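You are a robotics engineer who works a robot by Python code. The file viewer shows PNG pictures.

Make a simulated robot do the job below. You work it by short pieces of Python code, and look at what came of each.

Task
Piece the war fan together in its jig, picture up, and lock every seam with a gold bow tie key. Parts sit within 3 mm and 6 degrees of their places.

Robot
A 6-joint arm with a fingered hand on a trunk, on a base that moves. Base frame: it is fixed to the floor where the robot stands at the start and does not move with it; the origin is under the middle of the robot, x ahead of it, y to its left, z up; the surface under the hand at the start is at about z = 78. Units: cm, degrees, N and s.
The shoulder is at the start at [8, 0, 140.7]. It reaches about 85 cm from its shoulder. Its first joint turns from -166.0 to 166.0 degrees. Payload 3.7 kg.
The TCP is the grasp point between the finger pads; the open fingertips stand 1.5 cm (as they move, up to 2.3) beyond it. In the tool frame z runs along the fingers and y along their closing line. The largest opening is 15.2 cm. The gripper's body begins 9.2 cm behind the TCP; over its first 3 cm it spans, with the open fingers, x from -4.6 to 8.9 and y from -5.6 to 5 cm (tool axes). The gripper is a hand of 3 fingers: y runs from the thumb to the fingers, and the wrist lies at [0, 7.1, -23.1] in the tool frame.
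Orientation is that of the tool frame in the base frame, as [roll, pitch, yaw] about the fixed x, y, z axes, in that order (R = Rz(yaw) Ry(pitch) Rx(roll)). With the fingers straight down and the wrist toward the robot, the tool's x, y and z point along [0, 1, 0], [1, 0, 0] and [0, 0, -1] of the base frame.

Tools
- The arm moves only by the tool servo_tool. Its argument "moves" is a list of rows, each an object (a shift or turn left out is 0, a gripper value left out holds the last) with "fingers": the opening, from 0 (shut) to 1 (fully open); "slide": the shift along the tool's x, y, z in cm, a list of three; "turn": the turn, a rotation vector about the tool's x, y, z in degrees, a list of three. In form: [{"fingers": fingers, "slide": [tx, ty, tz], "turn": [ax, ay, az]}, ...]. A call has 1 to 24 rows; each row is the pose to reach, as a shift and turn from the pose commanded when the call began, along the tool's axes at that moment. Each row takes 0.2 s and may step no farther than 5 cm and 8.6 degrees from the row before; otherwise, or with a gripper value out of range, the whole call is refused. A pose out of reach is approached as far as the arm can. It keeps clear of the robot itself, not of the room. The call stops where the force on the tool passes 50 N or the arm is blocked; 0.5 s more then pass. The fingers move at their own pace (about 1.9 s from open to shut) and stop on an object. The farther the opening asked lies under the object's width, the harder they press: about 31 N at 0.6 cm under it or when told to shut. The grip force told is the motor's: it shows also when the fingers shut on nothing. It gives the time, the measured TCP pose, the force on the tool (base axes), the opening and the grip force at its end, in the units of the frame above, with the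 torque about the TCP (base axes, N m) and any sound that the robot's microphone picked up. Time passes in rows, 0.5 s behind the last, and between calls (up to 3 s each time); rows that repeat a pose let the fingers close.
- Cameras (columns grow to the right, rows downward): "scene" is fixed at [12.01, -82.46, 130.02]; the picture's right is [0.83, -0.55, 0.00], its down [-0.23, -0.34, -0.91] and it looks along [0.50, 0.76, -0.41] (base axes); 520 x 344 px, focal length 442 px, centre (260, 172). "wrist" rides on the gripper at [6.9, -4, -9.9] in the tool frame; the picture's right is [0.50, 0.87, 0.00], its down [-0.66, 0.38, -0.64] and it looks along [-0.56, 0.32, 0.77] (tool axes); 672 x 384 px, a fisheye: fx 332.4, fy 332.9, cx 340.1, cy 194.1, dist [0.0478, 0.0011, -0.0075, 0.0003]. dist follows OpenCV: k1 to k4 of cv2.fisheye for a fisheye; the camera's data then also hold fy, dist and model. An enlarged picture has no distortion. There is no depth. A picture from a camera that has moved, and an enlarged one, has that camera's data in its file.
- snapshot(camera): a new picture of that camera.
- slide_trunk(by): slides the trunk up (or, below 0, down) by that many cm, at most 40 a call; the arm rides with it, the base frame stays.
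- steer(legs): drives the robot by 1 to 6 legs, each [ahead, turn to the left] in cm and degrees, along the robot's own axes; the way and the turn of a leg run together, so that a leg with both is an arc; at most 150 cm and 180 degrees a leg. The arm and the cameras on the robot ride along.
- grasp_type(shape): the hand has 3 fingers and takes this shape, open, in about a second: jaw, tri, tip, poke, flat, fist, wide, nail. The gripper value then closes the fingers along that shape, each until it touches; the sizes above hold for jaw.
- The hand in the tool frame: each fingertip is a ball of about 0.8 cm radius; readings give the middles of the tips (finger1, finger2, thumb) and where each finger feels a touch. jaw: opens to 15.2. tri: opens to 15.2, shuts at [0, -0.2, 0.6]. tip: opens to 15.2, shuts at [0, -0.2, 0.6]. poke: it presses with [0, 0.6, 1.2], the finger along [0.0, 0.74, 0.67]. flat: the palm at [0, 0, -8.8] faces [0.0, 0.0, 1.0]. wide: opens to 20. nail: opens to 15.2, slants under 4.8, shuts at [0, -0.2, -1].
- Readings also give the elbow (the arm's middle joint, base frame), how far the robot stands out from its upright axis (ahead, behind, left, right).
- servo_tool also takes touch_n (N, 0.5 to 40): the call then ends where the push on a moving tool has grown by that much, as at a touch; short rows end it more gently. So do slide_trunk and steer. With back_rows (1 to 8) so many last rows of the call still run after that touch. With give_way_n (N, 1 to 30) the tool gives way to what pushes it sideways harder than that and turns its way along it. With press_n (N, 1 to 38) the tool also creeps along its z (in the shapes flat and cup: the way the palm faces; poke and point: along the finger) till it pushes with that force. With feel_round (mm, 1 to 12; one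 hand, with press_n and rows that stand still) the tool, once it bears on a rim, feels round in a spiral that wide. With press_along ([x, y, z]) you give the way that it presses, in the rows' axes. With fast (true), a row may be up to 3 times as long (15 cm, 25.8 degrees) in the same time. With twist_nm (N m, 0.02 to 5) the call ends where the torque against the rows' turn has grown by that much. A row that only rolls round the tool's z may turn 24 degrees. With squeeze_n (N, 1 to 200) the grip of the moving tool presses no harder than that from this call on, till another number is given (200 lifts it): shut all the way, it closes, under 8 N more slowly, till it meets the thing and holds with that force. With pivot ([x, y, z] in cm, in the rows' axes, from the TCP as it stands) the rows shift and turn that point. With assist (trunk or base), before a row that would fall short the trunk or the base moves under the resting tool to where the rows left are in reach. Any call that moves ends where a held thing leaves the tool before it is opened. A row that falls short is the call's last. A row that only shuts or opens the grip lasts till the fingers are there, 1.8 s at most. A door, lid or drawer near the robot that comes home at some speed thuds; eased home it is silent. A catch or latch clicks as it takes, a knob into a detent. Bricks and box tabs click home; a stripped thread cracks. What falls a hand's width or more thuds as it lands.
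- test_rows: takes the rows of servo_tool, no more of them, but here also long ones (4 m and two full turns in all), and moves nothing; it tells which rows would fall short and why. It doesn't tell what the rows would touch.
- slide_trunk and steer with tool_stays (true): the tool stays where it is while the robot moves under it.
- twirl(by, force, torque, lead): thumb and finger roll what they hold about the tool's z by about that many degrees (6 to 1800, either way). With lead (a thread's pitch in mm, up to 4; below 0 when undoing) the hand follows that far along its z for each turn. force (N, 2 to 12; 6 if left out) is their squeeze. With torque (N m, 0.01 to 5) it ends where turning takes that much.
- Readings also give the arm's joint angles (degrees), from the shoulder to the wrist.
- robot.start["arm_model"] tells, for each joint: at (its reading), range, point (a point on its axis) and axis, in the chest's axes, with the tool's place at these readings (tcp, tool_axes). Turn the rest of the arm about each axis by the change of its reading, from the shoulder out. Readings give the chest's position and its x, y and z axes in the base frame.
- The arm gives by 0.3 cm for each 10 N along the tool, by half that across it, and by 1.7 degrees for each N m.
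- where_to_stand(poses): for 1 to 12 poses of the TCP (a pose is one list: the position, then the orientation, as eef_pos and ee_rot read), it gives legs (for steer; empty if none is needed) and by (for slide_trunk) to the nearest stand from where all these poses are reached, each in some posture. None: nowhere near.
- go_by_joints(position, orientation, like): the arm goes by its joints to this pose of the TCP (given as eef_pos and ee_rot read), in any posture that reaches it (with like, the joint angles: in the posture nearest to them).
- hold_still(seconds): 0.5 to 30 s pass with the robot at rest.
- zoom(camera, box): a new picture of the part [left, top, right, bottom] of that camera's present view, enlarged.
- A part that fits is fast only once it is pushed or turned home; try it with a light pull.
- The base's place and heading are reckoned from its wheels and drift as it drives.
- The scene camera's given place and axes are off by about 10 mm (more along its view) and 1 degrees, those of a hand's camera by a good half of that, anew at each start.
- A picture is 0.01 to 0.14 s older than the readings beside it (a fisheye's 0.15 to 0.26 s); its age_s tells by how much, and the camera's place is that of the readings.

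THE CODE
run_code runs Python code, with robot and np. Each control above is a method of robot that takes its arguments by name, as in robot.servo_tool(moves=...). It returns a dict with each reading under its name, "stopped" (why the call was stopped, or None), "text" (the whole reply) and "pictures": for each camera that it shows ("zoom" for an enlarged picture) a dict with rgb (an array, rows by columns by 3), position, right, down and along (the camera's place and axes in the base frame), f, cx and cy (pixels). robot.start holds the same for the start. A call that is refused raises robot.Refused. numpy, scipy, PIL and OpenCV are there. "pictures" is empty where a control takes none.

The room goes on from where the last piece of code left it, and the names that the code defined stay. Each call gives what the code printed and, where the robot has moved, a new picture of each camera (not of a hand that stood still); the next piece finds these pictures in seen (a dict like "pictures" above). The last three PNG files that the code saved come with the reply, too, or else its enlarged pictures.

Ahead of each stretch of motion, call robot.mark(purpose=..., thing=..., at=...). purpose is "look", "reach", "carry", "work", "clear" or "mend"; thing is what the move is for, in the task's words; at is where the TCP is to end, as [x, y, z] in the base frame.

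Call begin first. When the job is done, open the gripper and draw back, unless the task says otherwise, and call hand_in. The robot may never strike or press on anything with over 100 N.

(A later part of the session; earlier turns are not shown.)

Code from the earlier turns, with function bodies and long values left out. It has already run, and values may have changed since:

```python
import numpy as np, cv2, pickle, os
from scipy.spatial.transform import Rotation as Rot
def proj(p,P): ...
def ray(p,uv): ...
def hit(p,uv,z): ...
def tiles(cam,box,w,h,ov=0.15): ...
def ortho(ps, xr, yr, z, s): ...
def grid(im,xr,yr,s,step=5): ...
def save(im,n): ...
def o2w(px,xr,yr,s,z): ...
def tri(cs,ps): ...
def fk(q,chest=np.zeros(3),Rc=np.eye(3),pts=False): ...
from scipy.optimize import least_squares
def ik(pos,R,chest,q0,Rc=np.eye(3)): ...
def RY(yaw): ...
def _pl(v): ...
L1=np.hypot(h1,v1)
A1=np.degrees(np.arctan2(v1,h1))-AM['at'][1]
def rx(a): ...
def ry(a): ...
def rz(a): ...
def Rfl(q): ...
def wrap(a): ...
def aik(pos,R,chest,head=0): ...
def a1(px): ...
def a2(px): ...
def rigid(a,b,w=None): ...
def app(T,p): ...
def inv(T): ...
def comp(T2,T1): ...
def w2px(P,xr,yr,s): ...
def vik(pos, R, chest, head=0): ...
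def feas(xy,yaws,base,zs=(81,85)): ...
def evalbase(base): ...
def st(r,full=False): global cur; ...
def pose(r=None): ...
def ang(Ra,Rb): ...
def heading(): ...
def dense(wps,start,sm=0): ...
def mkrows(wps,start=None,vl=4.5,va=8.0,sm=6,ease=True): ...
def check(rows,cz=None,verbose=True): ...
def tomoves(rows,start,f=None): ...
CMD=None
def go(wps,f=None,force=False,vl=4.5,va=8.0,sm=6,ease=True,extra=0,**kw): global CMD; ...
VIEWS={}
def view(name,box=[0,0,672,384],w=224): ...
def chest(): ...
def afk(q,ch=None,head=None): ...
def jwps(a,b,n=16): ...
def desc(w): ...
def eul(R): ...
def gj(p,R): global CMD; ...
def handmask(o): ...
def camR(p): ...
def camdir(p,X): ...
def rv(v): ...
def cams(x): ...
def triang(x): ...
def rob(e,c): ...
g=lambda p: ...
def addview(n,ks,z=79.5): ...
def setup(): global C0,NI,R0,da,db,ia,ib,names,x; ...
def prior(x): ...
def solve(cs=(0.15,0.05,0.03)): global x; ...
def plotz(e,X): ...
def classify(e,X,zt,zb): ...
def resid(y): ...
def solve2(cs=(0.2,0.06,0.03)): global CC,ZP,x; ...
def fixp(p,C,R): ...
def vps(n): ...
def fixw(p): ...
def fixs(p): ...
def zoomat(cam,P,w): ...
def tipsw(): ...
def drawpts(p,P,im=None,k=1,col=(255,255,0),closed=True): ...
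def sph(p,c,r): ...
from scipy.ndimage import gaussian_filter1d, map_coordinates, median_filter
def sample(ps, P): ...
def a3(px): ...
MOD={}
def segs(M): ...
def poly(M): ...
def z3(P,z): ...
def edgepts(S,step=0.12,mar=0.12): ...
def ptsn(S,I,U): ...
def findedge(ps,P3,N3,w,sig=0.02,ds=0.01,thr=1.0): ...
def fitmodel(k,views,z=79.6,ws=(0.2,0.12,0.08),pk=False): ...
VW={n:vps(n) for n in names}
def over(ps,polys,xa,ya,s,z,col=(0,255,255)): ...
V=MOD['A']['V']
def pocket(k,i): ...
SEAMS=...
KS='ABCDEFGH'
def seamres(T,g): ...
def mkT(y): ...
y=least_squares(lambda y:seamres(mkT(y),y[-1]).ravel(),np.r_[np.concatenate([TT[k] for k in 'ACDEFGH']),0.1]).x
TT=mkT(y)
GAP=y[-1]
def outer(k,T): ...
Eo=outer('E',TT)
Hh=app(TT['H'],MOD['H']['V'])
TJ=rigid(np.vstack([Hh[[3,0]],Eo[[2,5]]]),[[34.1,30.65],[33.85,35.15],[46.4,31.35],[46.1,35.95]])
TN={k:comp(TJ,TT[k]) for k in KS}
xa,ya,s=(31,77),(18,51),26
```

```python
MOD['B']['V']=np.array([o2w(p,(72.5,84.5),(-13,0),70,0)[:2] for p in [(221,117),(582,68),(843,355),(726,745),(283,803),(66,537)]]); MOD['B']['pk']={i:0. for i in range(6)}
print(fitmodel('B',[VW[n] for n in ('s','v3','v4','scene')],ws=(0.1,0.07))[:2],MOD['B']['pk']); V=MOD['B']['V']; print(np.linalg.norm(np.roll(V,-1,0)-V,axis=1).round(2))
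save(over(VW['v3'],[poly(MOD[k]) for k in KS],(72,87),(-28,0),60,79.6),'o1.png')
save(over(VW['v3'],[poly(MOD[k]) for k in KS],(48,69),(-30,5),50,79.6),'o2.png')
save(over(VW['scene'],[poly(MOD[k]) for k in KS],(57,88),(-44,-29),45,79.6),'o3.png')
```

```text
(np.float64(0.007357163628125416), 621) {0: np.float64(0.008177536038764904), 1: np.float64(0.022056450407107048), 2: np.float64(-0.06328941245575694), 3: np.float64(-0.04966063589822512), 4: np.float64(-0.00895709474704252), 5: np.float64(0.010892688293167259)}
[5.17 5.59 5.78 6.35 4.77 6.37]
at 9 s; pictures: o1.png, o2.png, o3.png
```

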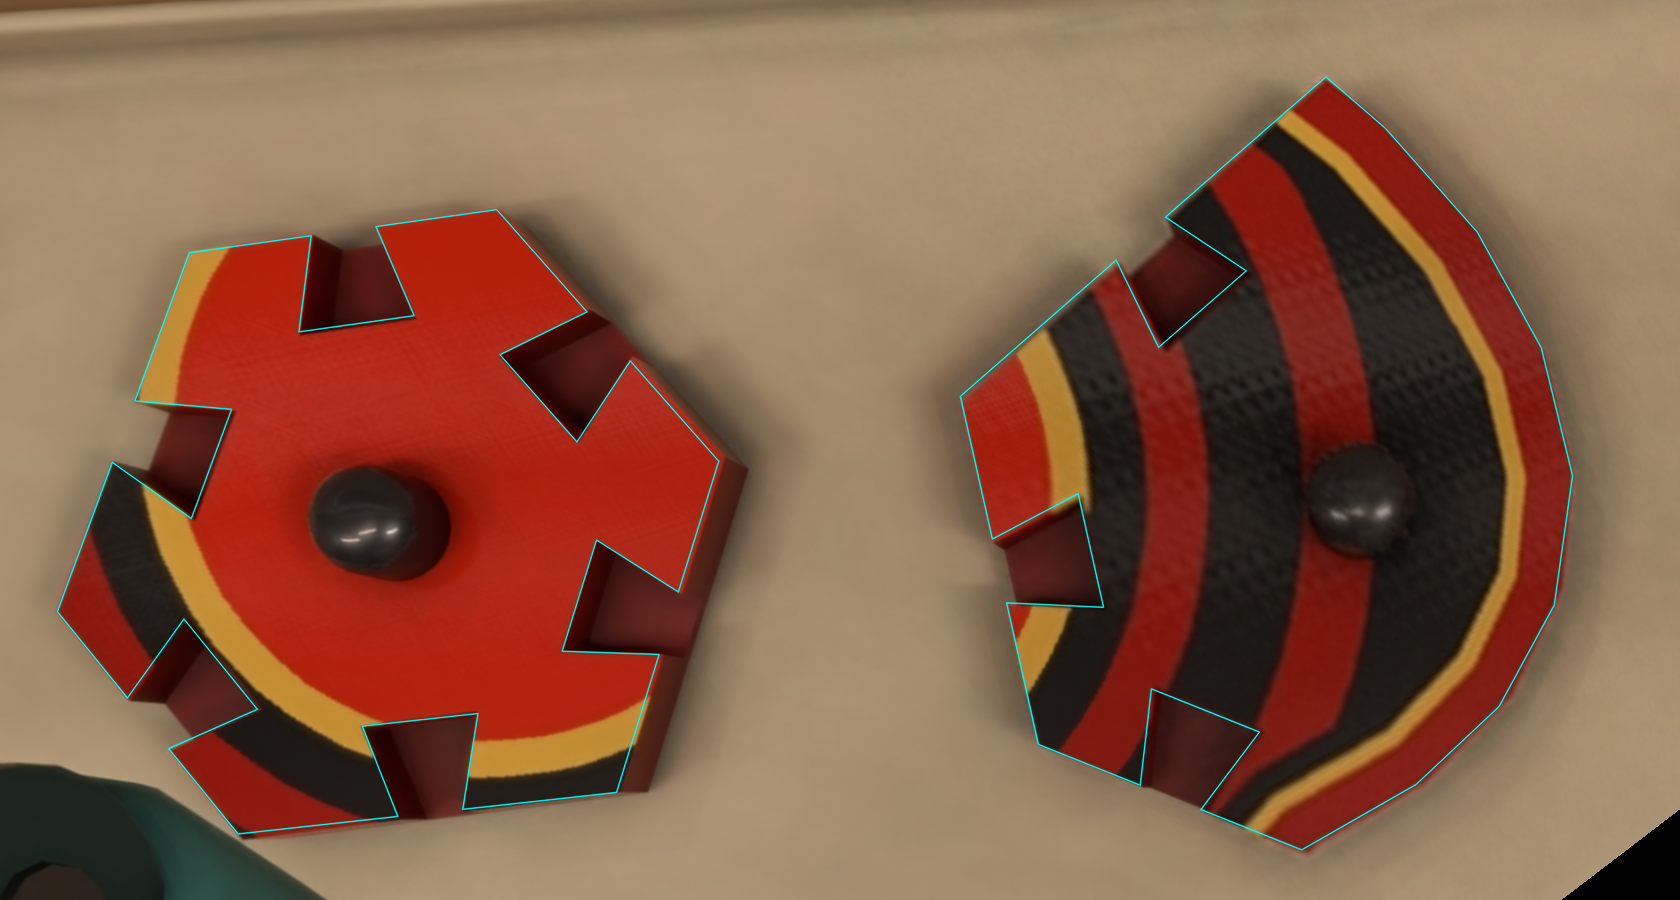

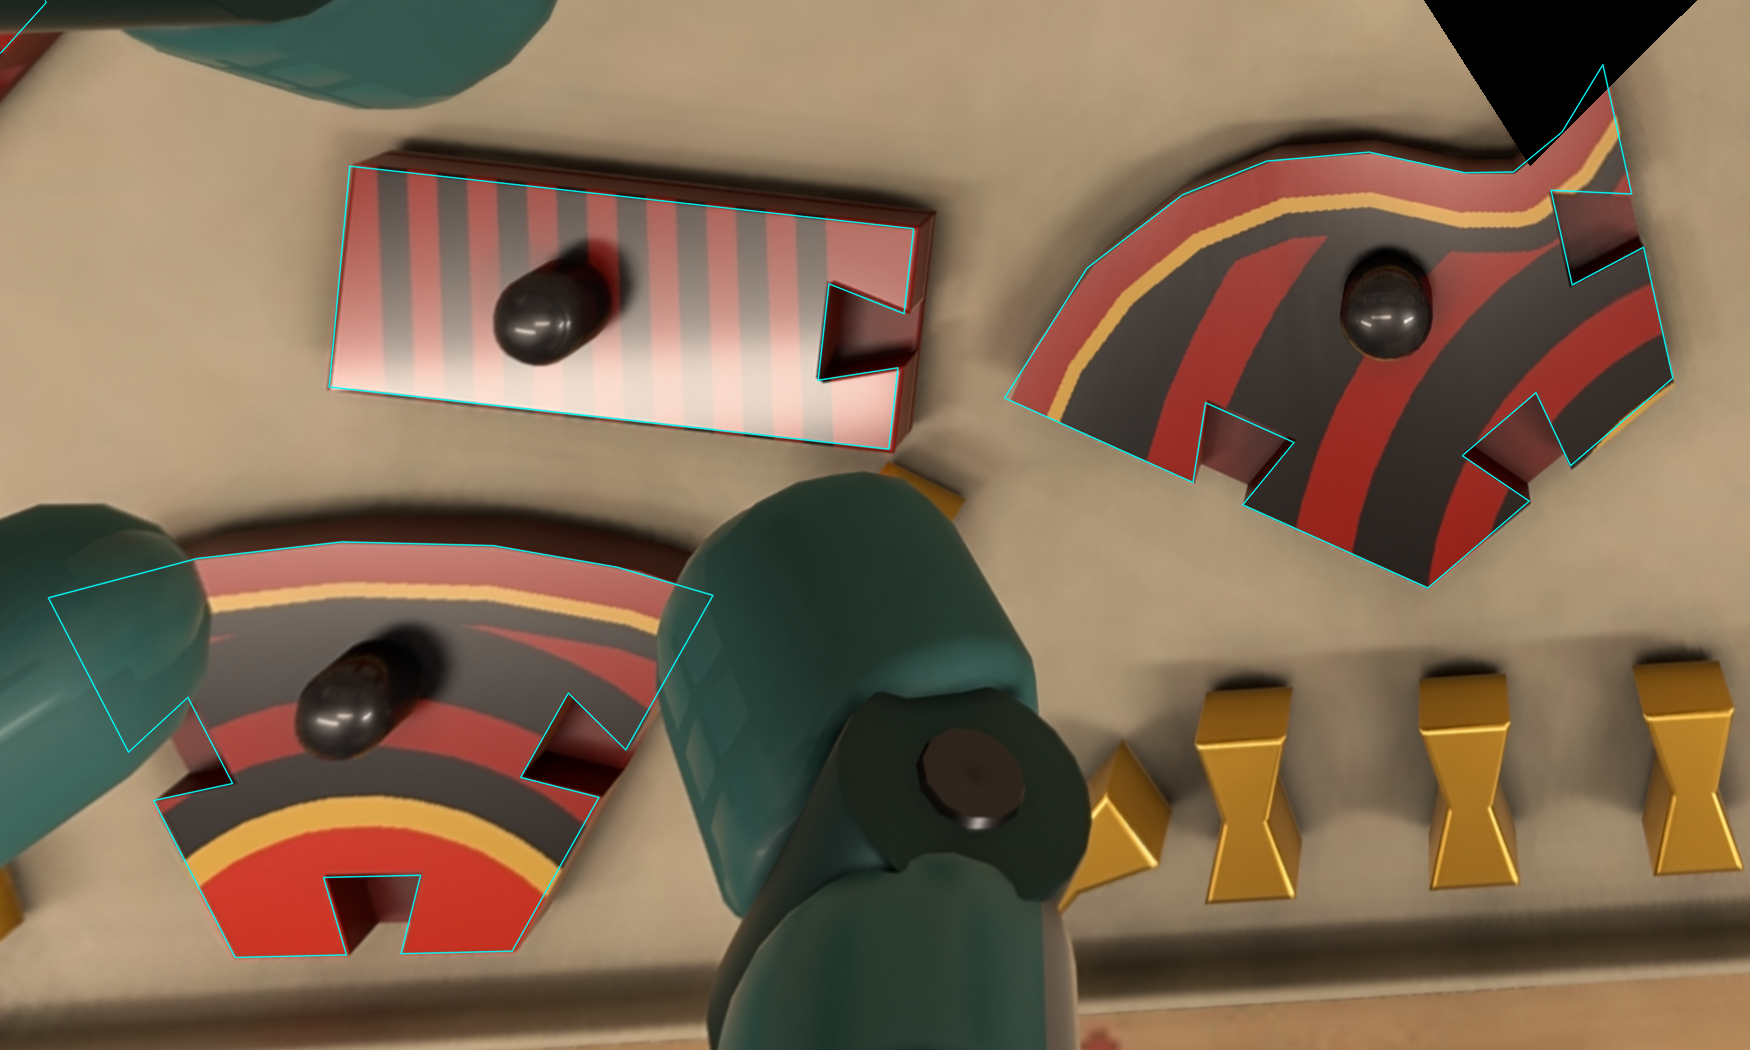

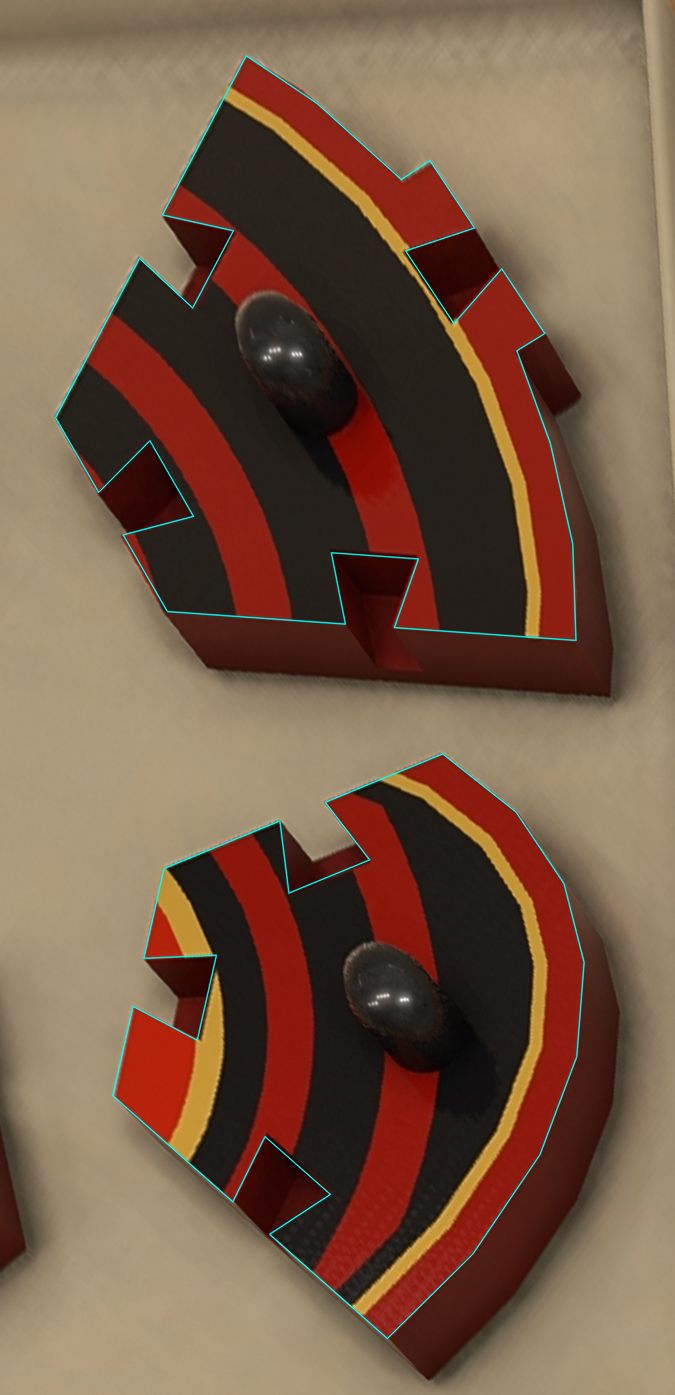

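```python
EXTRA={k:[] for k in KS}   # close views: (tiles, T model->world, z)
def fitmodel2(k,views,ws=(0.12,0.08,0.05),free=None,lam=0.3):
    M=MOD[k]; nv=len(views); D=np.zeros((nv,3)); c0=M['V'].mean(0)
    def TV(v,d): return comp(views[v][1],np.r_[c0+d[:2]-rz(d[2])[:2,:2]@c0,d[2]])
    for w in ws:
        S=segs(M);I,U=edgepts(S,0.1,0.1);P,N=ptsn(S,I,U); obs=[]
        for v,(ps,T,z) in enumerate(views):
            T=TV(v,D[v]); Pw=app(T,P); Nw=N@rz(T[2])[:2,:2].T
            d=ps[0]['position']-z3(Pw,z); dist=np.linalg.norm(d,axis=1); lean=(d[:,:2]*Nw).sum(1)/d[:,2]
            res_=max(p['f'] for p in ps)/dist
            off,g,ok=findedge(ps,z3(Pw,z),z3(Nw,0),w,sig=0.012 if res_.mean()>35 else 0.02)
            wt_=np.minimum(g/5,1)*np.minimum(1.5,res_/50)/np.sqrt(1+lean**2)
            ok&=~((lean>-0.005)&(lean<(w+0.04)/0.9))
            obs.append((np.where(ok)[0],(Pw+Nw*off[:,None])[ok],wt_[ok]))
        J=np.concatenate([o[0] for o in obs]);W=np.concatenate([o[2] for o in obs])
        ks=list(M['pk']); n=M['V'].size; m=n+len(ks); y0=np.r_[M['V'].ravel(),[M['pk'][i] for i in ks],D.ravel()]
        def mk(y): return dict(V=y[:n].reshape(-1,2),pk=dict(zip(ks,y[n:m])))
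        def res(y):
            P,N=ptsn(segs(mk(y)),I[J],U[J]); Q=np.concatenate([app(inv(TV(v,y[m+3*v:m+3*v+3])),obs[v][1]) for v in range(nv)])
            return ((Q-P)*N).sum(1)
        y=least_squares(lambda y:np.r_[W*rob(res(y),w/3),(y-y0)[:m]/0.1*lam,y[n:m]/0.04,(y[m:].reshape(-1,3)/[0.06,0.06,0.3]).ravel()],y0).x; M.update(mk(y)); D=y[m:].reshape(-1,3)
    e=res(y); V=M['V']
    print(k,'med %.3f'%np.median(np.abs(e)),len(e),'pk',np.round(list(M['pk'].values()),2),'L',np.linalg.norm(np.roll(V,-1,0)-V,axis=1).round(2),'D',np.abs(D).max(0).round(2))
    return D
BASEV={'A':('s','v0','v1','v2','v3','v4','scene'),'B':('s','v1','v3','v4','scene'),'C':('s','v0','v1','v2','v3','v4','scene'),'D':('v0','v1','v3','v4','scene'),'E':('s','v0','v1','scene'),'F':('s','v0','v2','v3','v4','scene'),'G':('s','v0','v3','scene'),'H':('s','v2','v3','v4','scene')}
def refit(k,**kw): return fitmodel2(k,[(VW[n],np.zeros(3),79.6) for n in BASEV[k]]+EXTRA[k],**kw)
MOD['B']['V']=np.array([o2w(p,(72,87),(-28,0),60,0)[:2] for p in [(189,252),(498,209),(724,458),(621,793),(243,838),(57,611)]]); MOD['B']['pk']={i:0. for i in range(6)}
MOD['F']['V'][1]=o2w((1675,385),(48,69),(-30,5),50,0)[:2]
for k in KS: refit(k,ws=(0.07,0.05,0.04) if k in 'BF' else (0.1,0.06,0.04))
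y=least_squares(lambda y:seamres(mkT(y),y[-1]).ravel(),np.r_[np.concatenate([TT[k] for k in 'ACDEFGH']),0.1]).x
TT=mkT(y); GAP=y[-1]; print('gap',GAP); print(seamres(TT,GAP).round(3).T)
```

```text
A med 0.003 945 pk [ 0.07  0.   -0.01] L [9.26 6.33 4.79 0.7  0.95 2.13 1.99 1.96 2.11 2.07 3.19] D [0.03 0.02 0.11]
B med 0.004 704 pk [-0.   -0.02  0.06 -0.   -0.03  0.  ] L [5.18 5.61 5.77 6.42 4.82 6.38] D [0.02 0.04 0.09]
C med 0.002 903 pk [-0.03 -0.01  0.02] L [8.14 5.54 8.12 2.84 3.1  3.06 2.93 1.55] D [0.04 0.02 0.16]
D med 0.003 529 pk [-0.01  0.01 -0.02] L [4.84 5.86 8.11 1.07 2.53 2.26 2.09 1.93 2.11 2.   2.18] D [0.02 0.03 0.06]
E med 0.003 261 pk [-0.01  0.01  0.    0.  ] L [9.18 4.92 9.09 1.62 2.71 0.79 4.55 0.72 2.3  2.25 2.05] D [0.01 0.01 0.03]
F med 0.003 817 pk [-0.    0.01 -0.02] L [6.64 6.39 9.24 3.1  2.13 2.19 1.98 1.94 0.94 1.1  1.8 ] D [0.02 0.04 0.06]
G med 0.002 379 pk [-0.03 -0.   -0.01] L [8.12 5.16 6.72 2.1  1.9  1.81 2.08 2.32 2.57 2.76] D [0.01 0.03 0.05]
H med 0.002 972 pk [0.07] L [11.35  4.44 11.25  4.43] D [0.01 0.03 0.11]
gap 0.6857412317445957
[[-0.025 -0.027  0.029  0.014 -0.004  0.009  0.001  0.015  0.001 -0.008
  -0.007  0.001  0.   ]
 [ 0.015 -0.032 -0.023  0.006  0.011  0.007 -0.013  0.006  0.03  -0.001
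  -0.008 -0.001  0.   ]
 [-0.018 -0.001 -0.006  0.002 -0.012 -0.004  0.015 -0.009  0.001  0.006
   0.001 -0.001  0.   ]]
at 9 s; pictures: none, as the robot has not moved
```

```python
y=least_squares(lambda y:seamres(mkT(y),0.12).ravel(),np.concatenate([TT[k] for k in 'ACDEFGH'])).x; TT=mkT(y)
Eo=outer('E',TT); Hh=app(TT['H'],MOD['H']['V'])
TJ=rigid(np.vstack([Hh[[3,0]],Eo[[2,5]],outer('C',TT)[[0,-1]]]),[[34.1,30.65],[33.85,35.15],[46.4,31.35],[46.1,35.95],[73.1,41.0],[73.4,27.8]])
TN={k:comp(TJ,TT[k]) for k in KS}
Eo=outer('E',TN); Hh=app(TN['H'],MOD['H']['V'])
OUT=np.vstack([outer(k,TN)[1:-1] for k in 'CDA']+[Eo[1:3],Hh[[3,0]],Eo[5:-1]]+[outer(k,TN)[1:-1] for k in 'FG'])
# signed wall offsets along the outline, from the light/dark border of the inner face
S=np.stack([OUT,np.roll(OUT,-1,0)],1); I,U=edgepts(S,0.15,0.2); P,N=ptsn(S,I,U)
def walledge(ps,P,N,z,w=0.35):
    o=np.arange(-w,w+.001,0.01); c,ok=sample(ps,z3(P[:,None]+N[:,None]*o[None,:,None],z))
    g=gaussian_filter1d(c[...,2],2,axis=1,order=1); j=g[:,5:-5].argmax(1)+5; r=np.arange(len(j))
    d=ps[0]['position']-z3(P,z); lean=-(d[:,:2]*N).sum(1)/d[:,2]
    a,b,c_=g[r,j-1],g[r,j],g[r,j+1]
    return o[j]+0.005*(a-c_)/np.minimum(a-2*b+c_,-1e-6),lean,ok.all(1)&(b>1.5)&(j>5)&(j<len(o)-6)
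WO={n:walledge(VW[n],P,N,80.2) for n in ('s','v0','v1','v2','v4','scene')}
for i in range(len(OUT)):
    s_=''
    for n,(off,lean,ok) in WO.items():
        m=(I==i)&ok&(lean>-0.3)
        s_+=' %s %+.2f(%+.1f)'%(n,np.median(off[m]),np.median(lean[m])) if m.sum()>3 else ''
    print(i,S[i].mean(0).round(1),s_)
```

```text
0 [74.1 36.8]  v0 +0.09(+0.5) v1 +0.10(+0.3) v2 +0.11(+0.1) scene +0.08(+1.5)
1 [74.2 33.7]  s +0.09(+0.8) v0 +0.09(+0.6) v2 +0.12(-0.0) scene +0.08(+1.2)
2 [74.  30.7]  s +0.10(+0.8) v0 +0.09(+0.6) v2 +0.12(-0.1) scene +0.09(+0.9)
3 [73.3 28. ]  s +0.09(+0.8) v0 +0.09(+0.6) v2 +0.12(-0.2) scene +0.09(+0.5)
4 [72.3 25.6]  s +0.07(+0.8) v0 +0.07(+0.6) v2 +0.09(-0.3) scene +0.08(+0.0)
5 [70.9 23.6]  s +0.05(+0.8) v0 +0.05(+0.6) v1 +0.05(+0.3)
6 [69.3 22.2]  s +0.03(+0.7) v0 +0.03(+0.6) v1 +0.03(+0.3)
7 [67.5 21.4]  s +0.01(+0.6) v0 -0.01(+0.5) v1 -0.00(+0.3)
8 [65.5 21.2]  s -0.01(+0.4) v0 -0.03(+0.4) v1 -0.02(+0.3) v2 -0.02(-0.2)
9 [63.6 21.8]  s -0.03(+0.2) v0 -0.04(+0.3) v1 -0.04(+0.3) v2 -0.04(-0.1)
10 [61.4 23.1]  s -0.14(+0.1) v0 -0.14(+0.2) v1 -0.15(+0.3) v2 -0.08(-0.0)
11 [59.7 23.8] 
12 [58.3 23.2]  s +0.06(+0.5) v0 +0.05(+0.4) v1 +0.06(+0.1)
13 [56.4 22.5]  s +0.05(+0.5) v0 +0.03(+0.4) v1 +0.03(+0.2)
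14 [54.5 22.4]  s +0.03(+0.4) v0 +0.01(+0.4) v1 +0.01(+0.4) v2 +0.01(-0.2)
15 [52.5 22.9]  s +0.02(+0.3) v0 +0.00(+0.4) v1 +0.00(+0.5) v2 +0.00(+0.0)
16 [50.7 23.9]  s -0.00(+0.3) v0 -0.02(+0.4) v1 -0.02(+0.5) v2 -0.02(+0.2)
17 [48.6 26.6]  s +0.14(+0.1) v0 +0.14(+0.3) v1 +0.13(+0.6) v2 +0.14(+0.5) v4 +0.17(-0.2)
18 [46.8 29.9]  s +0.01(+0.1) v0 +0.01(+0.3) v1 +0.01(+0.7) v2 +0.01(+0.7) v4 +0.02(+0.3)
19 [40.3 31. ]  s +0.06(+0.2) v0 +0.11(+0.2) v1 +0.11(-0.0)
20 [34.1 33. ]  v0 +0.07(+0.6) v1 +0.10(+1.1) v2 +0.09(+1.3)
21 [40.  35.5]  v0 +0.06(-0.0) v2 +0.06(+0.8) v4 +0.01(+2.2) scene +0.03(+2.3)
22 [46.3 37. ]  v0 +0.01(+0.2) v2 +0.01(+1.1) v4 -0.01(+1.4) scene +0.03(-0.2)
23 [46.9 39.2]  v0 +0.05(+0.2) v1 +0.05(+0.7) v2 +0.05(+1.2) v4 +0.05(+1.6) scene +0.07(+0.1)
24 [48.8 42.4]  v0 +0.22(+0.2) v1 +0.22(+0.7) v2 +0.25(+1.3) v4 +0.23(+2.1) scene +0.22(+0.9)
25 [51.2 45. ]  v0 +0.05(+0.2) v1 +0.04(+0.7) v4 -0.07(+2.6) scene +0.02(+1.8)
26 [53.2 45.8]  v0 +0.06(+0.2) v1 +0.05(+0.6) v4 -0.01(+2.6) scene +0.02(+2.3)
27 [55.3 45.9]  v1 +0.06(+0.4) v4 -0.00(+2.4) scene +0.02(+2.6)
28 [57.2 45.4]  v1 +0.07(+0.3) v4 +0.01(+2.1) scene +0.02(+2.7)
29 [58.5 45. ] 
30 [59.5 45.1]  s +0.08(+0.0) v1 +0.08(+0.5) v4 +0.08(+2.4) scene +0.05(+1.8)
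31 [61.5 46.7]  s +0.24(-0.0) v0 +0.24(+0.1) v1 +0.23(+0.5) v2 +0.22(+1.1) v4 +0.23(+2.2) scene +0.23(+1.4)
32 [64.  48.1]  s +0.17(+0.2) v0 +0.18(+0.2) v1 +0.17(+0.6) v2 +0.17(+1.2) v4 +0.13(+2.6) scene +0.13(+2.3)
33 [65.8 48.2]  s +0.16(+0.4) v0 +0.17(+0.3) v1 +0.16(+0.6) v2 +0.16(+1.1) scene +0.13(+2.7)
34 [67.7 47.7]  s +0.14(+0.5) v0 +0.14(+0.4) v1 +0.14(+0.5) v2 +0.14(+0.9) scene +0.09(+2.8)
35 [69.5 46.5]  s +0.12(+0.6) v0 +0.13(+0.5) v1 +0.13(+0.4) v2 +0.13(+0.7) scene +0.08(+2.7)
36 [71.1 44.7]  s +0.12(+0.7) v0 +0.12(+0.5) v1 +0.13(+0.4) v2 +0.13(+0.5) scene +0.08(+2.5)
37 [72.9 41. ]  s +0.21(+0.7) v0 +0.20(+0.5) v1 +0.21(+0.3) v2 +0.21(+0.3) scene +0.20(+2.0)
at 9 s; pictures: none, as the robot has not moved
```

```python
Eo=outer('E',TN)
OUT=np.vstack([outer(k,TN)[1:] for k in 'CDA']+[Eo[1:3],Hh[[3,0]],Eo[5:]]+[outer(k,TN)[1:] for k in 'FG'])
WALL=OUT.copy()
for it in range(3):
    S=np.stack([WALL,np.roll(WALL,-1,0)],1); I,U=edgepts(S,0.1,0.1); P,N=ptsn(S,I,U); J=[];Q=[]
    for n in ('s','v0','v1','v2','scene'):
        off,lean,ok=walledge(VW[n],P,N,80.2,0.35 if it==0 else 0.2); ok&=(lean>-0.1)&(lean<1.6); J+=list(np.where(ok)[0]); Q+=list((P+N*off[:,None])[ok])
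    J=np.array(J);Q=np.array(Q); y0=WALL.ravel().copy()
    def res(y):
        V=y.reshape(-1,2); P,N=ptsn(np.stack([V,np.roll(V,-1,0)],1),I[J],U[J]); return ((Q-P)*N).sum(1)
    y=least_squares(lambda y:np.r_[rob(res(y),0.05 if it==0 else 0.02),(y-y0)/0.15],y0).x; WALL=y.reshape(-1,2)
print('wall med',np.median(np.abs(res(y))))
def sdist(P,V):
    # signed distance, + outside a clockwise polygon
    A=V;B=np.roll(V,-1,0); t=B-A; u=(((P[:,None]-A)*t).sum(2)/(t*t).sum(1)).clip(0,1); d=np.linalg.norm(P[:,None]-A-u[...,None]*t,axis=2).min(1)
    c=((A[:,1]>P[:,None,1])!=(B[:,1]>P[:,None,1]))&(P[:,None,0]<t[:,0]*(P[:,None,1]-A[:,1])/np.where(t[:,1]==0,1e-12,t[:,1])+A[:,0])
    return np.where(c.sum(1)%2==1,-d,d)
def outpts(k):
    V=MOD[k]['V']; n=len(V); S=np.array([(V[i],V[(i+1)%n]) for i in range(n) if i not in MOD[k]['pk']])
    if len(S)==0: return np.zeros((0,2))
    return ptsn(S,*edgepts(S,0.4,0.15))[0]
HB=0.03  # the handle's top is bevelled: its body is this much wider all round
def nominal(verbose=True):
    global TN,GAP,CL
    OP={k:outpts(k) for k in KS if k!='B'}
    def mk(y): return {k:y[3*i:3*i+3] for i,k in enumerate(KS)}
    def res(y):
        T=mk(y); sr=seamres(T,y[-2]); sr[-1,0]-=HB
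        return np.r_[3*sr.ravel(),np.concatenate([-sdist(app(T[k],OP[k]),WALL)-y[-1]-(HB if k=='H' else 0) for k in OP])]
    y=least_squares(res,np.r_[np.concatenate([TN[k] for k in KS]),0.1,0.1],loss='soft_l1',f_scale=0.03).x
    TN=mk(y);GAP,CL=y[-2:]
    if verbose:
        print('gap %.3f clearance %.3f'%(GAP,CL)); print(seamres(TN,GAP).round(2).T)
        for k in OP: d=-sdist(app(TN[k],OP[k]),WALL); print(k,'turn %.1f'%wrap(TN[k][2]),'wall',d.min().round(2),d.mean().round(2),d.max().round(2))
nominal()
# knobs: centre from the round top seen in several views
def knobfit(k,c0,views):
    obs=[]
    for ps in views:
        C=ps[0]['position']; c=np.r_[c0,80.35]; d=c-C; d/=np.linalg.norm(d); h=np.array([d[0],d[1]]); 
        if np.linalg.norm(h)<0.15: continue
        h/=np.linalg.norm(h); side=np.array([-h[1],h[0],0]); e=[]
        for sg in (1,-1):
            P=np.array([np.r_[c0,z]+sg*side*0.9 for z in np.linspace(79.75,80.3,6)]); off,g,ok=findedge(ps,P,np.tile(sg*side,(6,1)),0.2)
            e.append(np.median(off[ok&(g>2)]) if (ok&(g>2)).sum()>2 else np.nan)
        obs.append((side[:2],e))
    A=[];b=[]
    for s_,e in obs:
        for sg,v in zip((1,-1),e):
            if np.isfinite(v): A.append(sg*s_); b.append(v)
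    return c0+least_squares(lambda y:np.r_[rob(np.array(A)@y-b,0.04),y/0.3],[0,0]).x if A else c0
def centroid(V):
    B=np.roll(V,-1,0); c=V[:,0]*B[:,1]-B[:,0]*V[:,1]; return ((V+B)*c[:,None]).sum(0)/(3*c.sum())
KN={'A':a3((152,463)),'B':a3((586,254)),'C':a3((478,848)),'D':a3((1005,244)),'E':a3((1352,228)),'F':a3((1006,648)),'G':a3((1412,595)),'H':a3((582,652))}
for k in KS:
    c=knobfit(k,KN[k],[VW[n] for n in BASEV[k]]); print(k,KN[k].round(2),c.round(2),'centroid',centroid(poly(MOD[k])).round(2),'place',app(TN[k],c).round(2)); KN[k]=c
```

```text
wall med 0.004750511216749742
gap 0.064 clearance 0.111
[[-0.02 -0.02  0.03 -0.   -0.    0.    0.01  0.01 -0.   -0.02 -0.01  0.
   0.08]
 [-0.   -0.05  0.   -0.    0.    0.01  0.    0.01  0.06 -0.02  0.01 -0.04
  -0.04]
 [-0.01  0.   -0.    0.   -0.01 -0.01  0.01 -0.01 -0.    0.    0.   -0.
  -0.01]]
A turn 130.2 wall -0.01 0.1 0.13
C turn 1.0 wall 0.1 0.11 0.12
D turn 20.1 wall 0.04 0.11 0.16
E turn -119.9 wall -0.03 0.1 0.15
F turn 80.2 wall 0.05 0.1 0.16
G turn 159.9 wall 0.1 0.12 0.14
H turn 99.9 wall 0.12 0.15 0.19
A [70.19 10.15] [70.19 10.19] centroid [71.31  9.94] place [55.69 25.58]
B [78.23 -6.54] [78.22 -6.58] centroid [78.18 -6.5 ] place [61.15 34.36]
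C [55.38 -2.38] [55.32 -2.49] centroid [54.58 -2.54] place [71.42 34.63]
D [ 78.62 -22.65] [ 78.6  -22.67] centroid [ 78.93 -21.52] place [66.8  24.86]
E [ 79.23 -36.  ] [ 79.21 -36.03] centroid [ 79.25 -36.26] place [50.51 34.49]
F [ 63.08 -22.69] [ 63.08 -22.73] centroid [ 62.28 -22.28] place [56.09 42.85]
G [ 65.12 -38.31] [ 65.06 -38.41] centroid [ 65.15 -37.25] place [66.91 44.35]
H [62.92 -6.38] [62.96 -6.3 ] centroid [62.89 -7.18] place [38.68 33.12]
at 9 s; pictures: none, as the robot has not moved
```

```python
def feas2(pos,R,czs,dz=(0,3)):
    ch=chest(); ms=[];sd=[]
    for cz in czs:
        ch[2]=cz; m=99
        for d in dz:
            q,mm,D=vik(np.asarray(pos)+[0,0,d],R,ch,heading()); ez=cz+L1*np.sin(np.radians(q[...,1]+A1))
            m=np.minimum(np.minimum(m,mm),(ez-91)*2)
        ms.append(m); sd.append(np.sign(q[...,6]))
    return np.array(ms),np.array(sd)
tl=np.array([(0,0)]+[(t*np.cos(a),t*np.sin(a)) for t in (2,4,6,8,10,12,14,16,18,20,22,24) for a in np.radians(np.arange(0,360,15))]); TM=np.linalg.norm(tl,axis=1); RT=Rot.from_rotvec(np.radians(np.c_[tl,np.zeros(len(tl))])).as_matrix()
CZ=np.arange(100,146,3.)
def plangrasp(p1,p2,dth,mmin=2.5,yaws=np.arange(-180,60,4.)):
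    R1=np.array([RY(y) for y in yaws])[:,None]@RT[None]; R2=rz(dth)@R1
    m1,s1=feas2(p1,R1,CZ); m2,s2=feas2(p2,R2,CZ); out={}
    for nm,(a,b) in {'++':(1,1),'--':(-1,-1),'-+':(-1,1),'+-':(1,-1)}.items():
        M1=np.where(s1==a,m1,-99);M2=np.where(s2==b,m2,-99); m=np.minimum(M1.max(0),M2.max(0))
        if (m>mmin).any():
            sc=np.where(m>mmin,np.minimum(m,15)*0.1-TM[None],-999); i,j=np.unravel_index(sc.argmax(),sc.shape)
            rg=lambda M:(CZ[M[:,i,j]>mmin].min(),CZ[M[:,i,j]>mmin].max())
            out[nm]=dict(R=R1[i,j],yaw=yaws[i],tilt=tl[j].round(1),m=m[i,j].round(1),c1=rg(M1),c2=rg(M2))
    return out
GP={}
for k in 'FGCDAHB':
    GP[k]=plangrasp(np.r_[KN[k],81.1],np.r_[app(TN[k],KN[k]),82.3],TN[k][2])
    for nm,o in GP[k].items(): print(k,nm,'yaw',o['yaw'],'tilt',o['tilt'],'m',o['m'],np.array(o['c1']),np.array(o['c2']))
```

```text
F ++ yaw -96.0 tilt [0. 0.] m 18.1 [118. 139.] [109. 130.]
F -- yaw -180.0 tilt [0. 0.] m 15.7 [115. 133.] [103. 124.]
F -+ yaw -116.0 tilt [13.5  3.6] m 3.6 [145. 145.] [127. 139.]
G ++ yaw -120.0 tilt [-6.2 23.2] m 3.3 [100. 100.] [100. 109.]
G -+ yaw -180.0 tilt [6.9 4. ] m 5.5 [100. 109.] [100. 112.]
C ++ yaw -48.0 tilt [0. 0.] m 4.3 [127. 145.] [103. 112.]
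C -- yaw -100.0 tilt [ 3.9 -1. ] m 2.7 [145. 145.] [106. 106.]
C +- yaw -72.0 tilt [0. 0.] m 4.2 [127. 145.] [103. 112.]
D ++ yaw -76.0 tilt [4.2 4.2] m 3.7 [103. 109.] [136. 139.]
D -- yaw -124.0 tilt [ 3.9 -1. ] m 5.1 [100. 109.] [115. 136.]
D +- yaw -96.0 tilt [3.9 1. ] m 5.3 [100. 112.] [118. 136.]
A ++ yaw -68.0 tilt [-1.4  1.4] m 3.3 [115. 136.] [136. 136.]
A -+ yaw -152.0 tilt [0. 0.] m 16.1 [109. 127.] [121. 145.]
A +- yaw 20.0 tilt [-11.6  -3.1] m 4.1 [118. 118.] [139. 139.]
H ++ yaw -80.0 tilt [0. 0.] m 18.6 [124. 145.] [124. 145.]
H -- yaw -180.0 tilt [0. 0.] m 17.5 [124. 139.] [124. 145.]
H -+ yaw -120.0 tilt [0. 0.] m 16.0 [124. 145.] [127. 145.]
H +- yaw 48.0 tilt [-11.6  -3.1] m 2.6 [136. 136.] [145. 145.]
B ++ yaw -76.0 tilt [0. 0.] m 12.8 [100. 121.] [112. 133.]
B -- yaw -124.0 tilt [0. 0.] m 12.4 [100. 118.] [112. 136.]
B -+ yaw -100.0 tilt [20.  0.] m 3.2 [133. 133.] [142. 142.]
at 9 s; pictures: none, as the robot has not moved
```

```python
def trunk(by,**kw):
    global CMD
    r=robot.slide_trunk(by=float(by),**kw); st(r)
    if CMD is not None and not kw.get('tool_stays'): CMD=(CMD[0]+[0,0,by],CMD[1])
    return r
def settle(t=0.5): return st(robot.hold_still(seconds=t))
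robot.mark(purpose='reach',thing='lower left part of the war fan',at=[63.1,-22.7,81.1])
go([(np.r_[KN['F'],101],RY(-96))],f=0.28)
r=trunk(-14.5); print(r['text']); settle()
def closeview(name,P,rad=8.5,z=79.6,w=150):
    base=fixw(robot.snapshot(camera='wrist')['pictures']['wrist']); t=np.linspace(0,6.28,24)
    Q=np.c_[P[0]+rad*np.cos(t),P[1]+rad*np.sin(t),np.full(24,z)] if np.ndim(P)==1 else z3(P,z)
    uv=proj(base,Q); l,tp=np.maximum(uv.min(0)-8,0).astype(int); r_,b=np.minimum(uv.max(0)+8,[672,384]).astype(int)
    if r_-l<w: l=int(np.clip((l+r_-w)//2,0,672-w)); r_=l+w
    if b-tp<w: tp=int(np.clip((tp+b-w)//2,0,384-w)); b=tp+w
    view(name,[l,tp,r_,b],w); return [fixw(p) for p in VIEWS[name]['ps']]
view('f1'); ps=closeview('f1b',poly(MOD['F']))
save(over(ps,[poly(MOD['F'])],(55,70),(-31,-13),60,79.6),'o.png')
```

```text
rows 3 margin 11.4 Dmax 52.1 elbow z 114 jump 5 q_end [ 28.  34.   0.  85.  14. -81. 161.]
t 10.0 pos [63.05, -23.0, 101.3] rot [179.7, -0.4, -95.9] F [0.9, 0.6, 0.2] w 4.3 gf 0.1 chest [6.77, 0.05, 140.57] stop None
  err [-0.03 -0.27  0.3 ] [-0.37  0.34  0.1 ]
t 12.4 pos [63.02, -23.02, 86.9] rot [179.7, -0.4, -95.9] F [0.1, 1.2, 0.5] w 4.3 gf 0.1 chest [6.87, 0.05, 126.27] stop None
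time: 12.4
eef_pos: [63.02, -23.02, 86.9]
ee_rot: [179.7, -0.4, -95.9]
wrist_force: [0.1, 1.2, 0.5]
torque: [-0.02, 0.0, 0.02]
gripper_width: 4.3
grip_force: 0.1
shape: jaw
fingertips: [[2.63, 1.48, 0.55], [-2.58, 1.48, 0.58], [0.01, -3.05, 0.63]]
joint angles: [28.3, 34.5, 0.0, 85.0, 13.9, -82.1, 160.3]
elbow: [34.55, -10.62, 100.21]
trunk travel left (down, up): [-62.3, 21.7]
robot x, y, heading: [6.8, 0.14, 0.3]
stands out: [63.4, 26.8, 30.4, 32.8]
chest position: [6.87, 0.05, 126.27]
chest axes: [[1.0, 0.0005, 0.0002], [-0.0005, 1.0, 0.0], [-0.0002, 0.0, 1.0]]
t 12.9 pos [63.02, -23.01, 86.85] rot [179.7, -0.4, -95.9] F [0.3, -0.2, -0.9] w 4.3 gf 0.1 chest [6.88, 0.04, 126.27] stop None
at 13 s; pictures: scene, wrist, o.png
```

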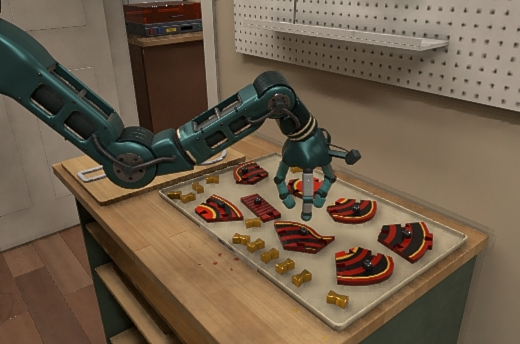

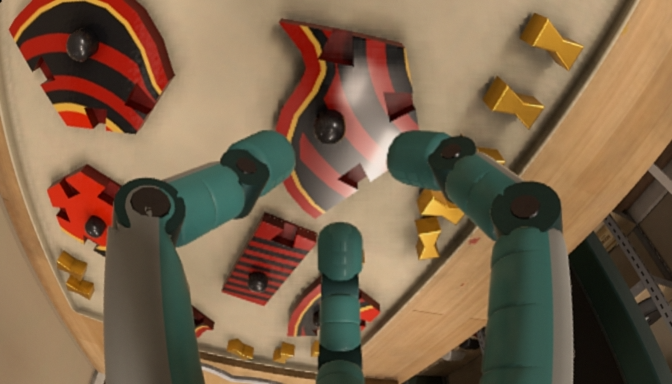

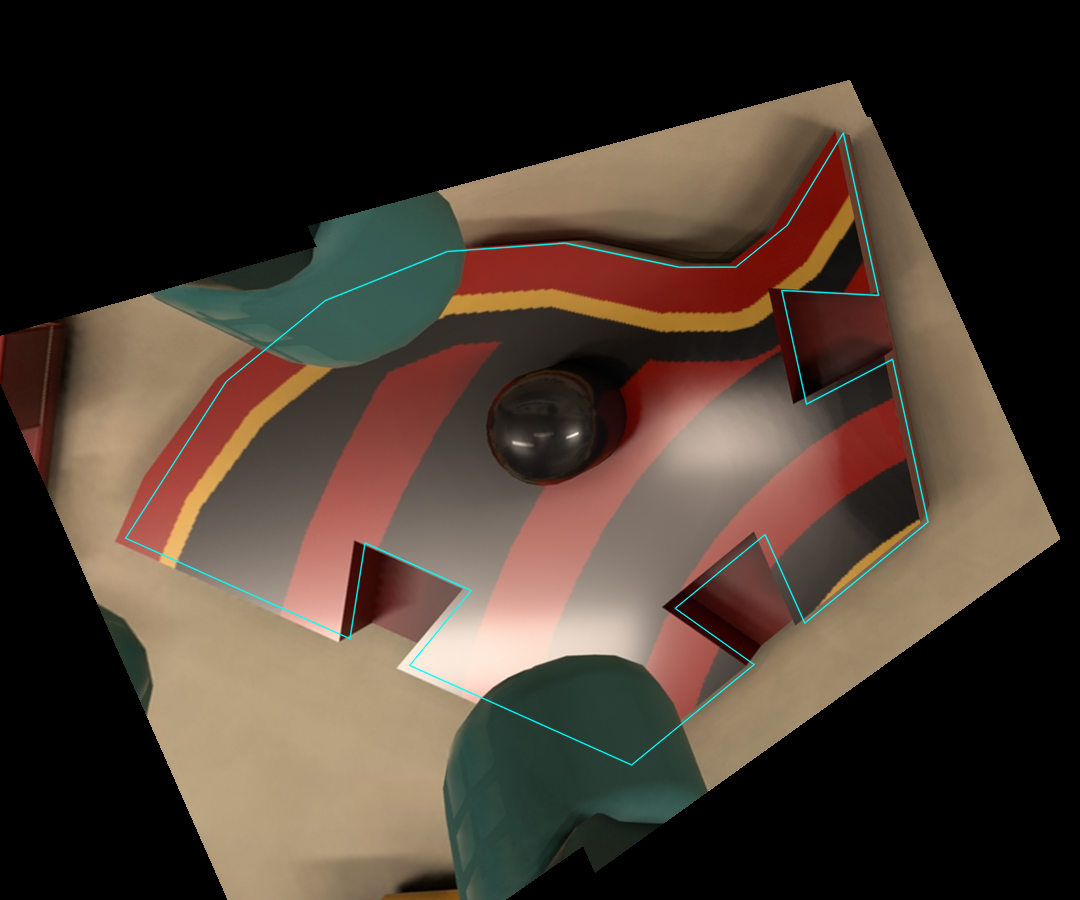

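```python
def moved(ps,d):
    C=ps[0]['position']+d[:3]; R=rv(d[3:])@camR(ps[0]); return [fixp(p,C,R) for p in ps]
def edgeobs(ps,P3,N3,w,excl=True,h=0.9):
    d=ps[0]['position']-P3; dist=np.linalg.norm(d,axis=1); lean=(d*N3).sum(1)/d[:,2]
    off,g,ok=findedge(ps,P3,N3,w,sig=0.012 if w<0.11 else 0.025)
    if excl: ok&=~((lean>-0.005)&(lean<(w+0.04)/h))
    Q=P3+N3*off[:,None]; ok&=dist<45
    return camdir(ps[0],Q),np.minimum(g/5,1)*np.minimum(1,15/dist)/np.sqrt(1+lean**2),ok
def planeres(C,R,dirs,P3,N3,up=None):
    D=dirs@R.T; up=np.array([0,0,1.]) if up is None else up
    t=((P3-C)@up)/(D@up); return ((C+D*t[:,None]-P3)*N3).sum(1)
def modelpts(k,T,z,step=0.12):
    S=segs(MOD[k]); P,N=ptsn(S,*edgepts(S,step,0.1)); return z3(app(T,P),z),z3(N@rz(T[2])[:2,:2].T,0)
STATE={k:(np.zeros(3),79.6) for k in KS}
def wallpts():
    S=np.stack([WALL,np.roll(WALL,-1,0)],1); return ptsn(S,*edgepts(S,0.15,0.15))
def register(ps,parts,wall=False,ws=(0.3,0.15,0.08,0.05),sig=(0.2,0.2,0.15,0.4,0.4,0.4),verbose=True):
    PN=[modelpts(k,*STATE[k]) for k in parts]; d=np.zeros(6); C0_=ps[0]['position'];R0_=camR(ps[0])
    for w in ws:
        q=moved(ps,d); A=[]
        for P3,N3 in PN:
            di,wt_,ok=edgeobs(q,P3,N3,w); A.append((di[ok],wt_[ok],P3[ok],N3[ok]))
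        if wall:
            P,N=wallpts(); off,lean,ok=walledge(q,P,N,80.2,w+0.06); P3=z3(P,80.2); dist=np.linalg.norm(P3-C0_,axis=1); ok&=(lean>0.12)&(lean<2)&(dist<40)
            if callable(wall): ok&=wall(P)
            A.append((camdir(q[0],z3(P+N*off[:,None],80.2))[ok],(np.minimum(1,15/dist)/np.sqrt(1+lean**2))[ok],P3[ok],z3(N,0)[ok]))
        di,wt_,P3,N3=[np.concatenate([a[i] for a in A]) for i in range(4)]
        f=lambda d:planeres(C0_+d[:3],rv(d[3:])@R0_,di,P3,N3)
        d=least_squares(lambda d:np.r_[0.5*wt_*rob(f(d),w/3),d/np.array(sig)],d).x
    if verbose: print('reg',d.round(3),'n',[len(a[0]) for a in A],'med %.3f'%np.median(np.abs(f(d))))
    return moved(ps,d),d
ps=[fixw(p) for p in VIEWS['f1']['ps']+VIEWS['f1b']['ps']]
q,d=register(ps,'FDBH')
REG=[dict(nom=VIEWS['f1']['ps'][0],C=q[0]['position'],R=camR(q[0]),cur=VIEWS['f1']['cur'])]
save(over(q,[poly(MOD[k]) for k in KS],(48,87),(-33,5),30,79.6),'o.png')
print(camR(q[0]).T@d[:3],camR(q[0]).T@d[3:])
```

```text
reg [-0.044 -0.074 -0.117 -0.114 -0.054 -0.028] n [189, 160, 61, 56] med 0.007
[ 0.0696228  -0.11371624  0.05802301] [ 0.12571474 -0.02041477  0.02089149]
at 13 s; pictures: o.png
```

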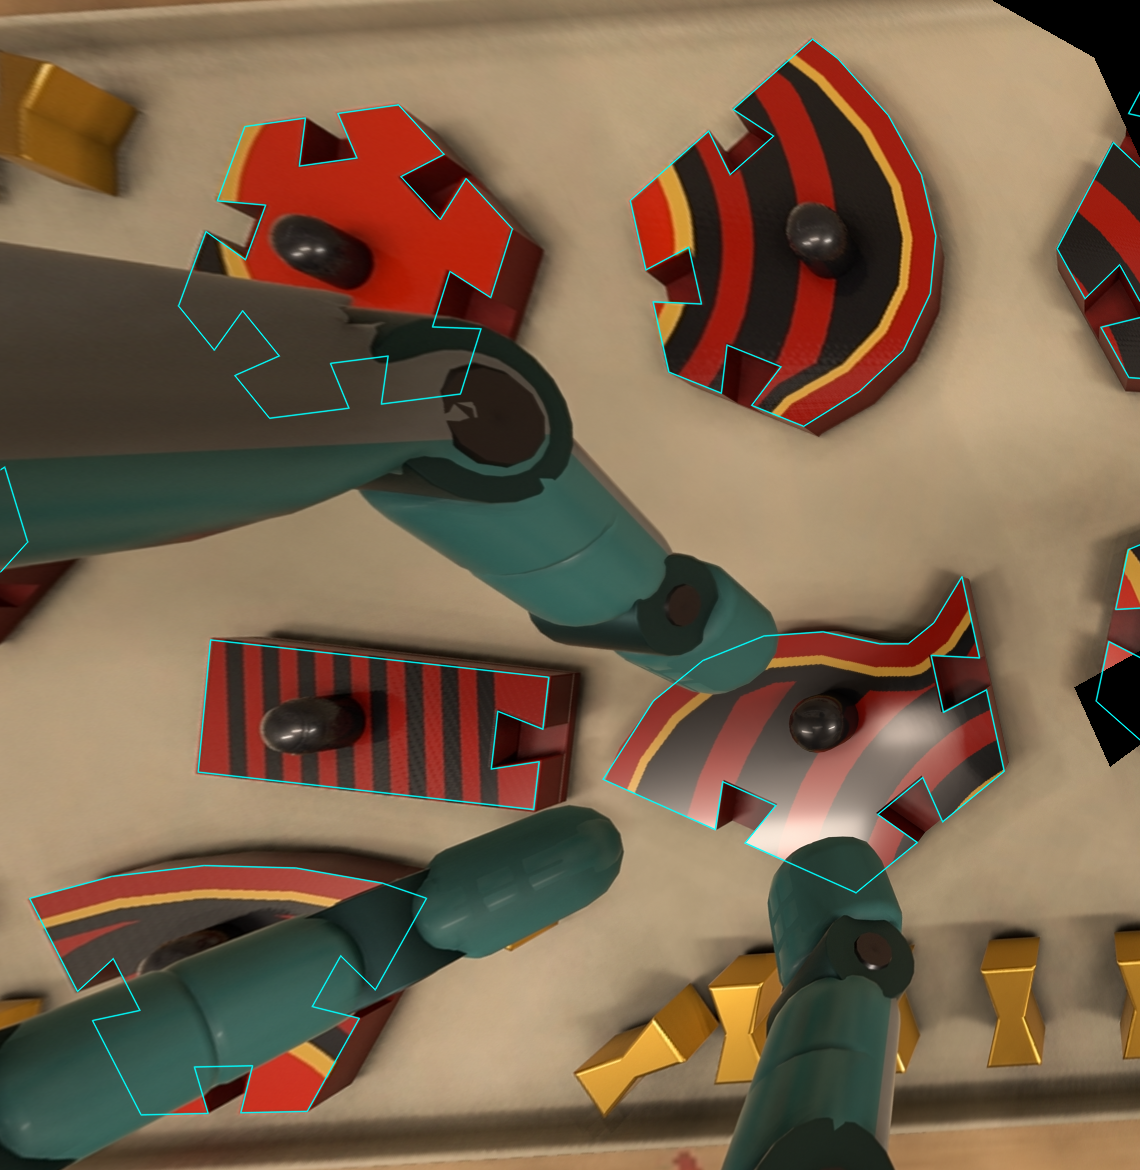

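```python
EXTRA['F'].append((q,np.zeros(3),79.6))
p,R=pose(); Rt=RY(-96)
tgt=np.r_[KN['F']+[0.28,0.18],82.0]
go([(tgt,Rt)],f=0.2,vl=2.0)
r=go([(tgt-[0,0,1.3],Rt)],vl=0.12,ease=False,touch_n=2.5); print(r['text'])
```

```text
rows 3 margin 12.1 Dmax 51.4 elbow z 99 jump 3 q_end [ 28.  32.   0.  78.  14. -73. 159.]
t 13.9 pos [63.13, -22.84, 82.43] rot [179.6, -0.4, -95.9] F [-0.2, -0.4, 0.1] w 2.77 gf 0.0 chest [6.9, 0.04, 126.27] stop None
  err [-0.23 -0.29  0.43] [-0.36  0.44  0.1 ]
rows 11 margin 13.4 Dmax 52.0 elbow z 99 jump 0 q_end [ 28.  32.   0.  76.  15. -71. 158.]
t 16.5 pos [63.35, -22.84, 81.2] rot [179.8, -0.4, -95.9] F [0.3, -0.5, 2.0] w 2.96 gf 0.0 chest [6.86, 0.05, 126.27] stop None
  err [-0.01 -0.29  0.5 ] [-0.38  0.24  0.1 ]
time: 16.5
eef_pos: [63.35, -22.84, 81.2]
ee_rot: [179.8, -0.4, -95.9]
wrist_force: [0.3, -0.5, 2.0]
torque: [0.02, -0.07, -0.03]
gripper_width: 2.96
grip_force: 0.0
shape: jaw
fingertips: [[2.04, 0.95, 0.59], [-1.99, 1.08, 0.66], [-0.06, -2.21, 0.62]]
touch: [-, -, [-0.3, -2.47, 1.59]]
joint angles: [27.8, 32.0, 0.0, 76.7, 14.3, -71.4, 157.9]
elbow: [33.67, -10.0, 99.23]
joints allow a turn about the tool's z of: [10.0, -90.0]
trunk travel left (down, up): [-62.3, 21.7]
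robot x, y, heading: [6.8, 0.14, 0.3]
stands out: [63.3, 26.8, 30.4, 32.6]
chest position: [6.86, 0.05, 126.27]
chest axes: [[1.0, 0.0005, 0.0002], [-0.0005, 1.0, -0.0001], [-0.0002, 0.0001, 1.0]]
at 17 s; pictures: scene, wrist
```

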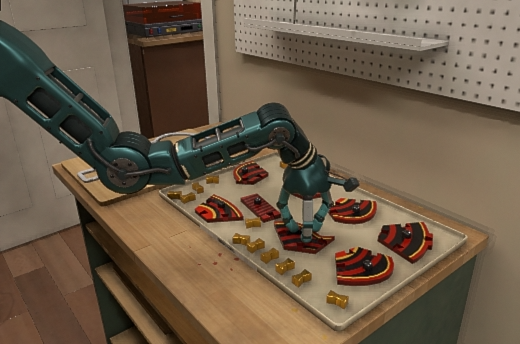

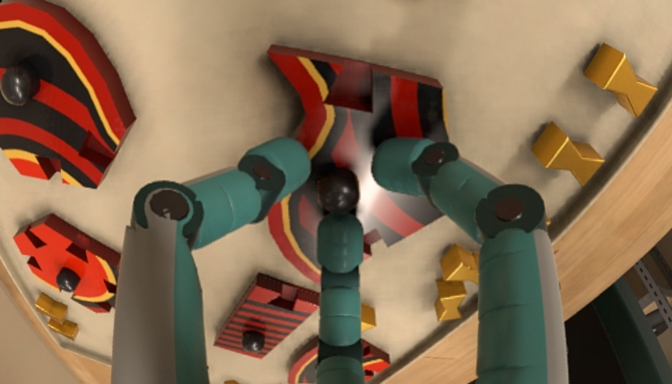

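```python
CMD=None
_go=go
def go(wps,**kw):
    global CMD
    CMD=None
    return _go(wps,**kw)
def grip(f,n=1,**kw):
    return st(robot.servo_tool(moves=[{'fingers':f}]*n,**kw))
p,R=pose()
go([(np.array([63.36,-22.58,81.36]),Rt)],vl=1)
r=grip(0.0,squeeze_n=12); print(r['text'])
zw=zoomat('wrist',np.r_[KN['F'],80],200); save(zw['rgb'],'o.png')
```

```text
rows 1 margin 13.7 Dmax 51.7 elbow z 99 jump 0 q_end [ 28.  32.   0.  77.  15. -72. 158.]
t 17.2 pos [63.19, -22.45, 81.21] rot [179.7, 0.3, -95.9] F [0.1, -0.3, 0.5] w 2.96 gf 0.0 chest [6.9, 0.03, 126.27] stop None
  err [-0.17  0.13 -0.15] [0.33 0.27 0.1 ]
t 18.4 pos [63.21, -22.43, 81.18] rot [179.7, 0.3, -95.9] F [0.5, 0.1, -0.5] w 1.25 gf 12.0 chest [6.91, 0.03, 126.27] stop None
time: 18.4
eef_pos: [63.21, -22.43, 81.18]
ee_rot: [179.7, 0.3, -95.9]
wrist_force: [0.5, 0.1, -0.5]
mean force: [0.24, -0.08, 0.47]
torque: [0.01, -0.01, -0.01]
gripper_width: 1.25
grip_force: 12.0
shape: jaw
fingertips: [[1.28, 0.68, 0.48], [-1.35, 0.74, 0.6], [-0.03, -1.28, 0.63]]
touch: [[0.76, 0.47, 0.71], [-0.92, 0.47, 0.73], [-0.04, -0.75, 0.69]]
joint angles: [27.8, 31.8, 0.0, 77.2, 14.7, -72.1, 158.3]
elbow: [33.51, -9.84, 98.88]
joints allow a turn about the tool's z of: [10.0, -90.0]
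trunk travel left (down, up): [-62.3, 21.7]
robot x, y, heading: [6.8, 0.14, 0.3]
stands out: [62.5, 26.8, 30.4, 32.5]
chest position: [6.91, 0.03, 126.27]
chest axes: [[1.0, 0.0005, -0.0002], [-0.0005, 1.0, 0.0002], [0.0002, -0.0002, 1.0]]
at 18 s; pictures: scene, wrist, o.png
```

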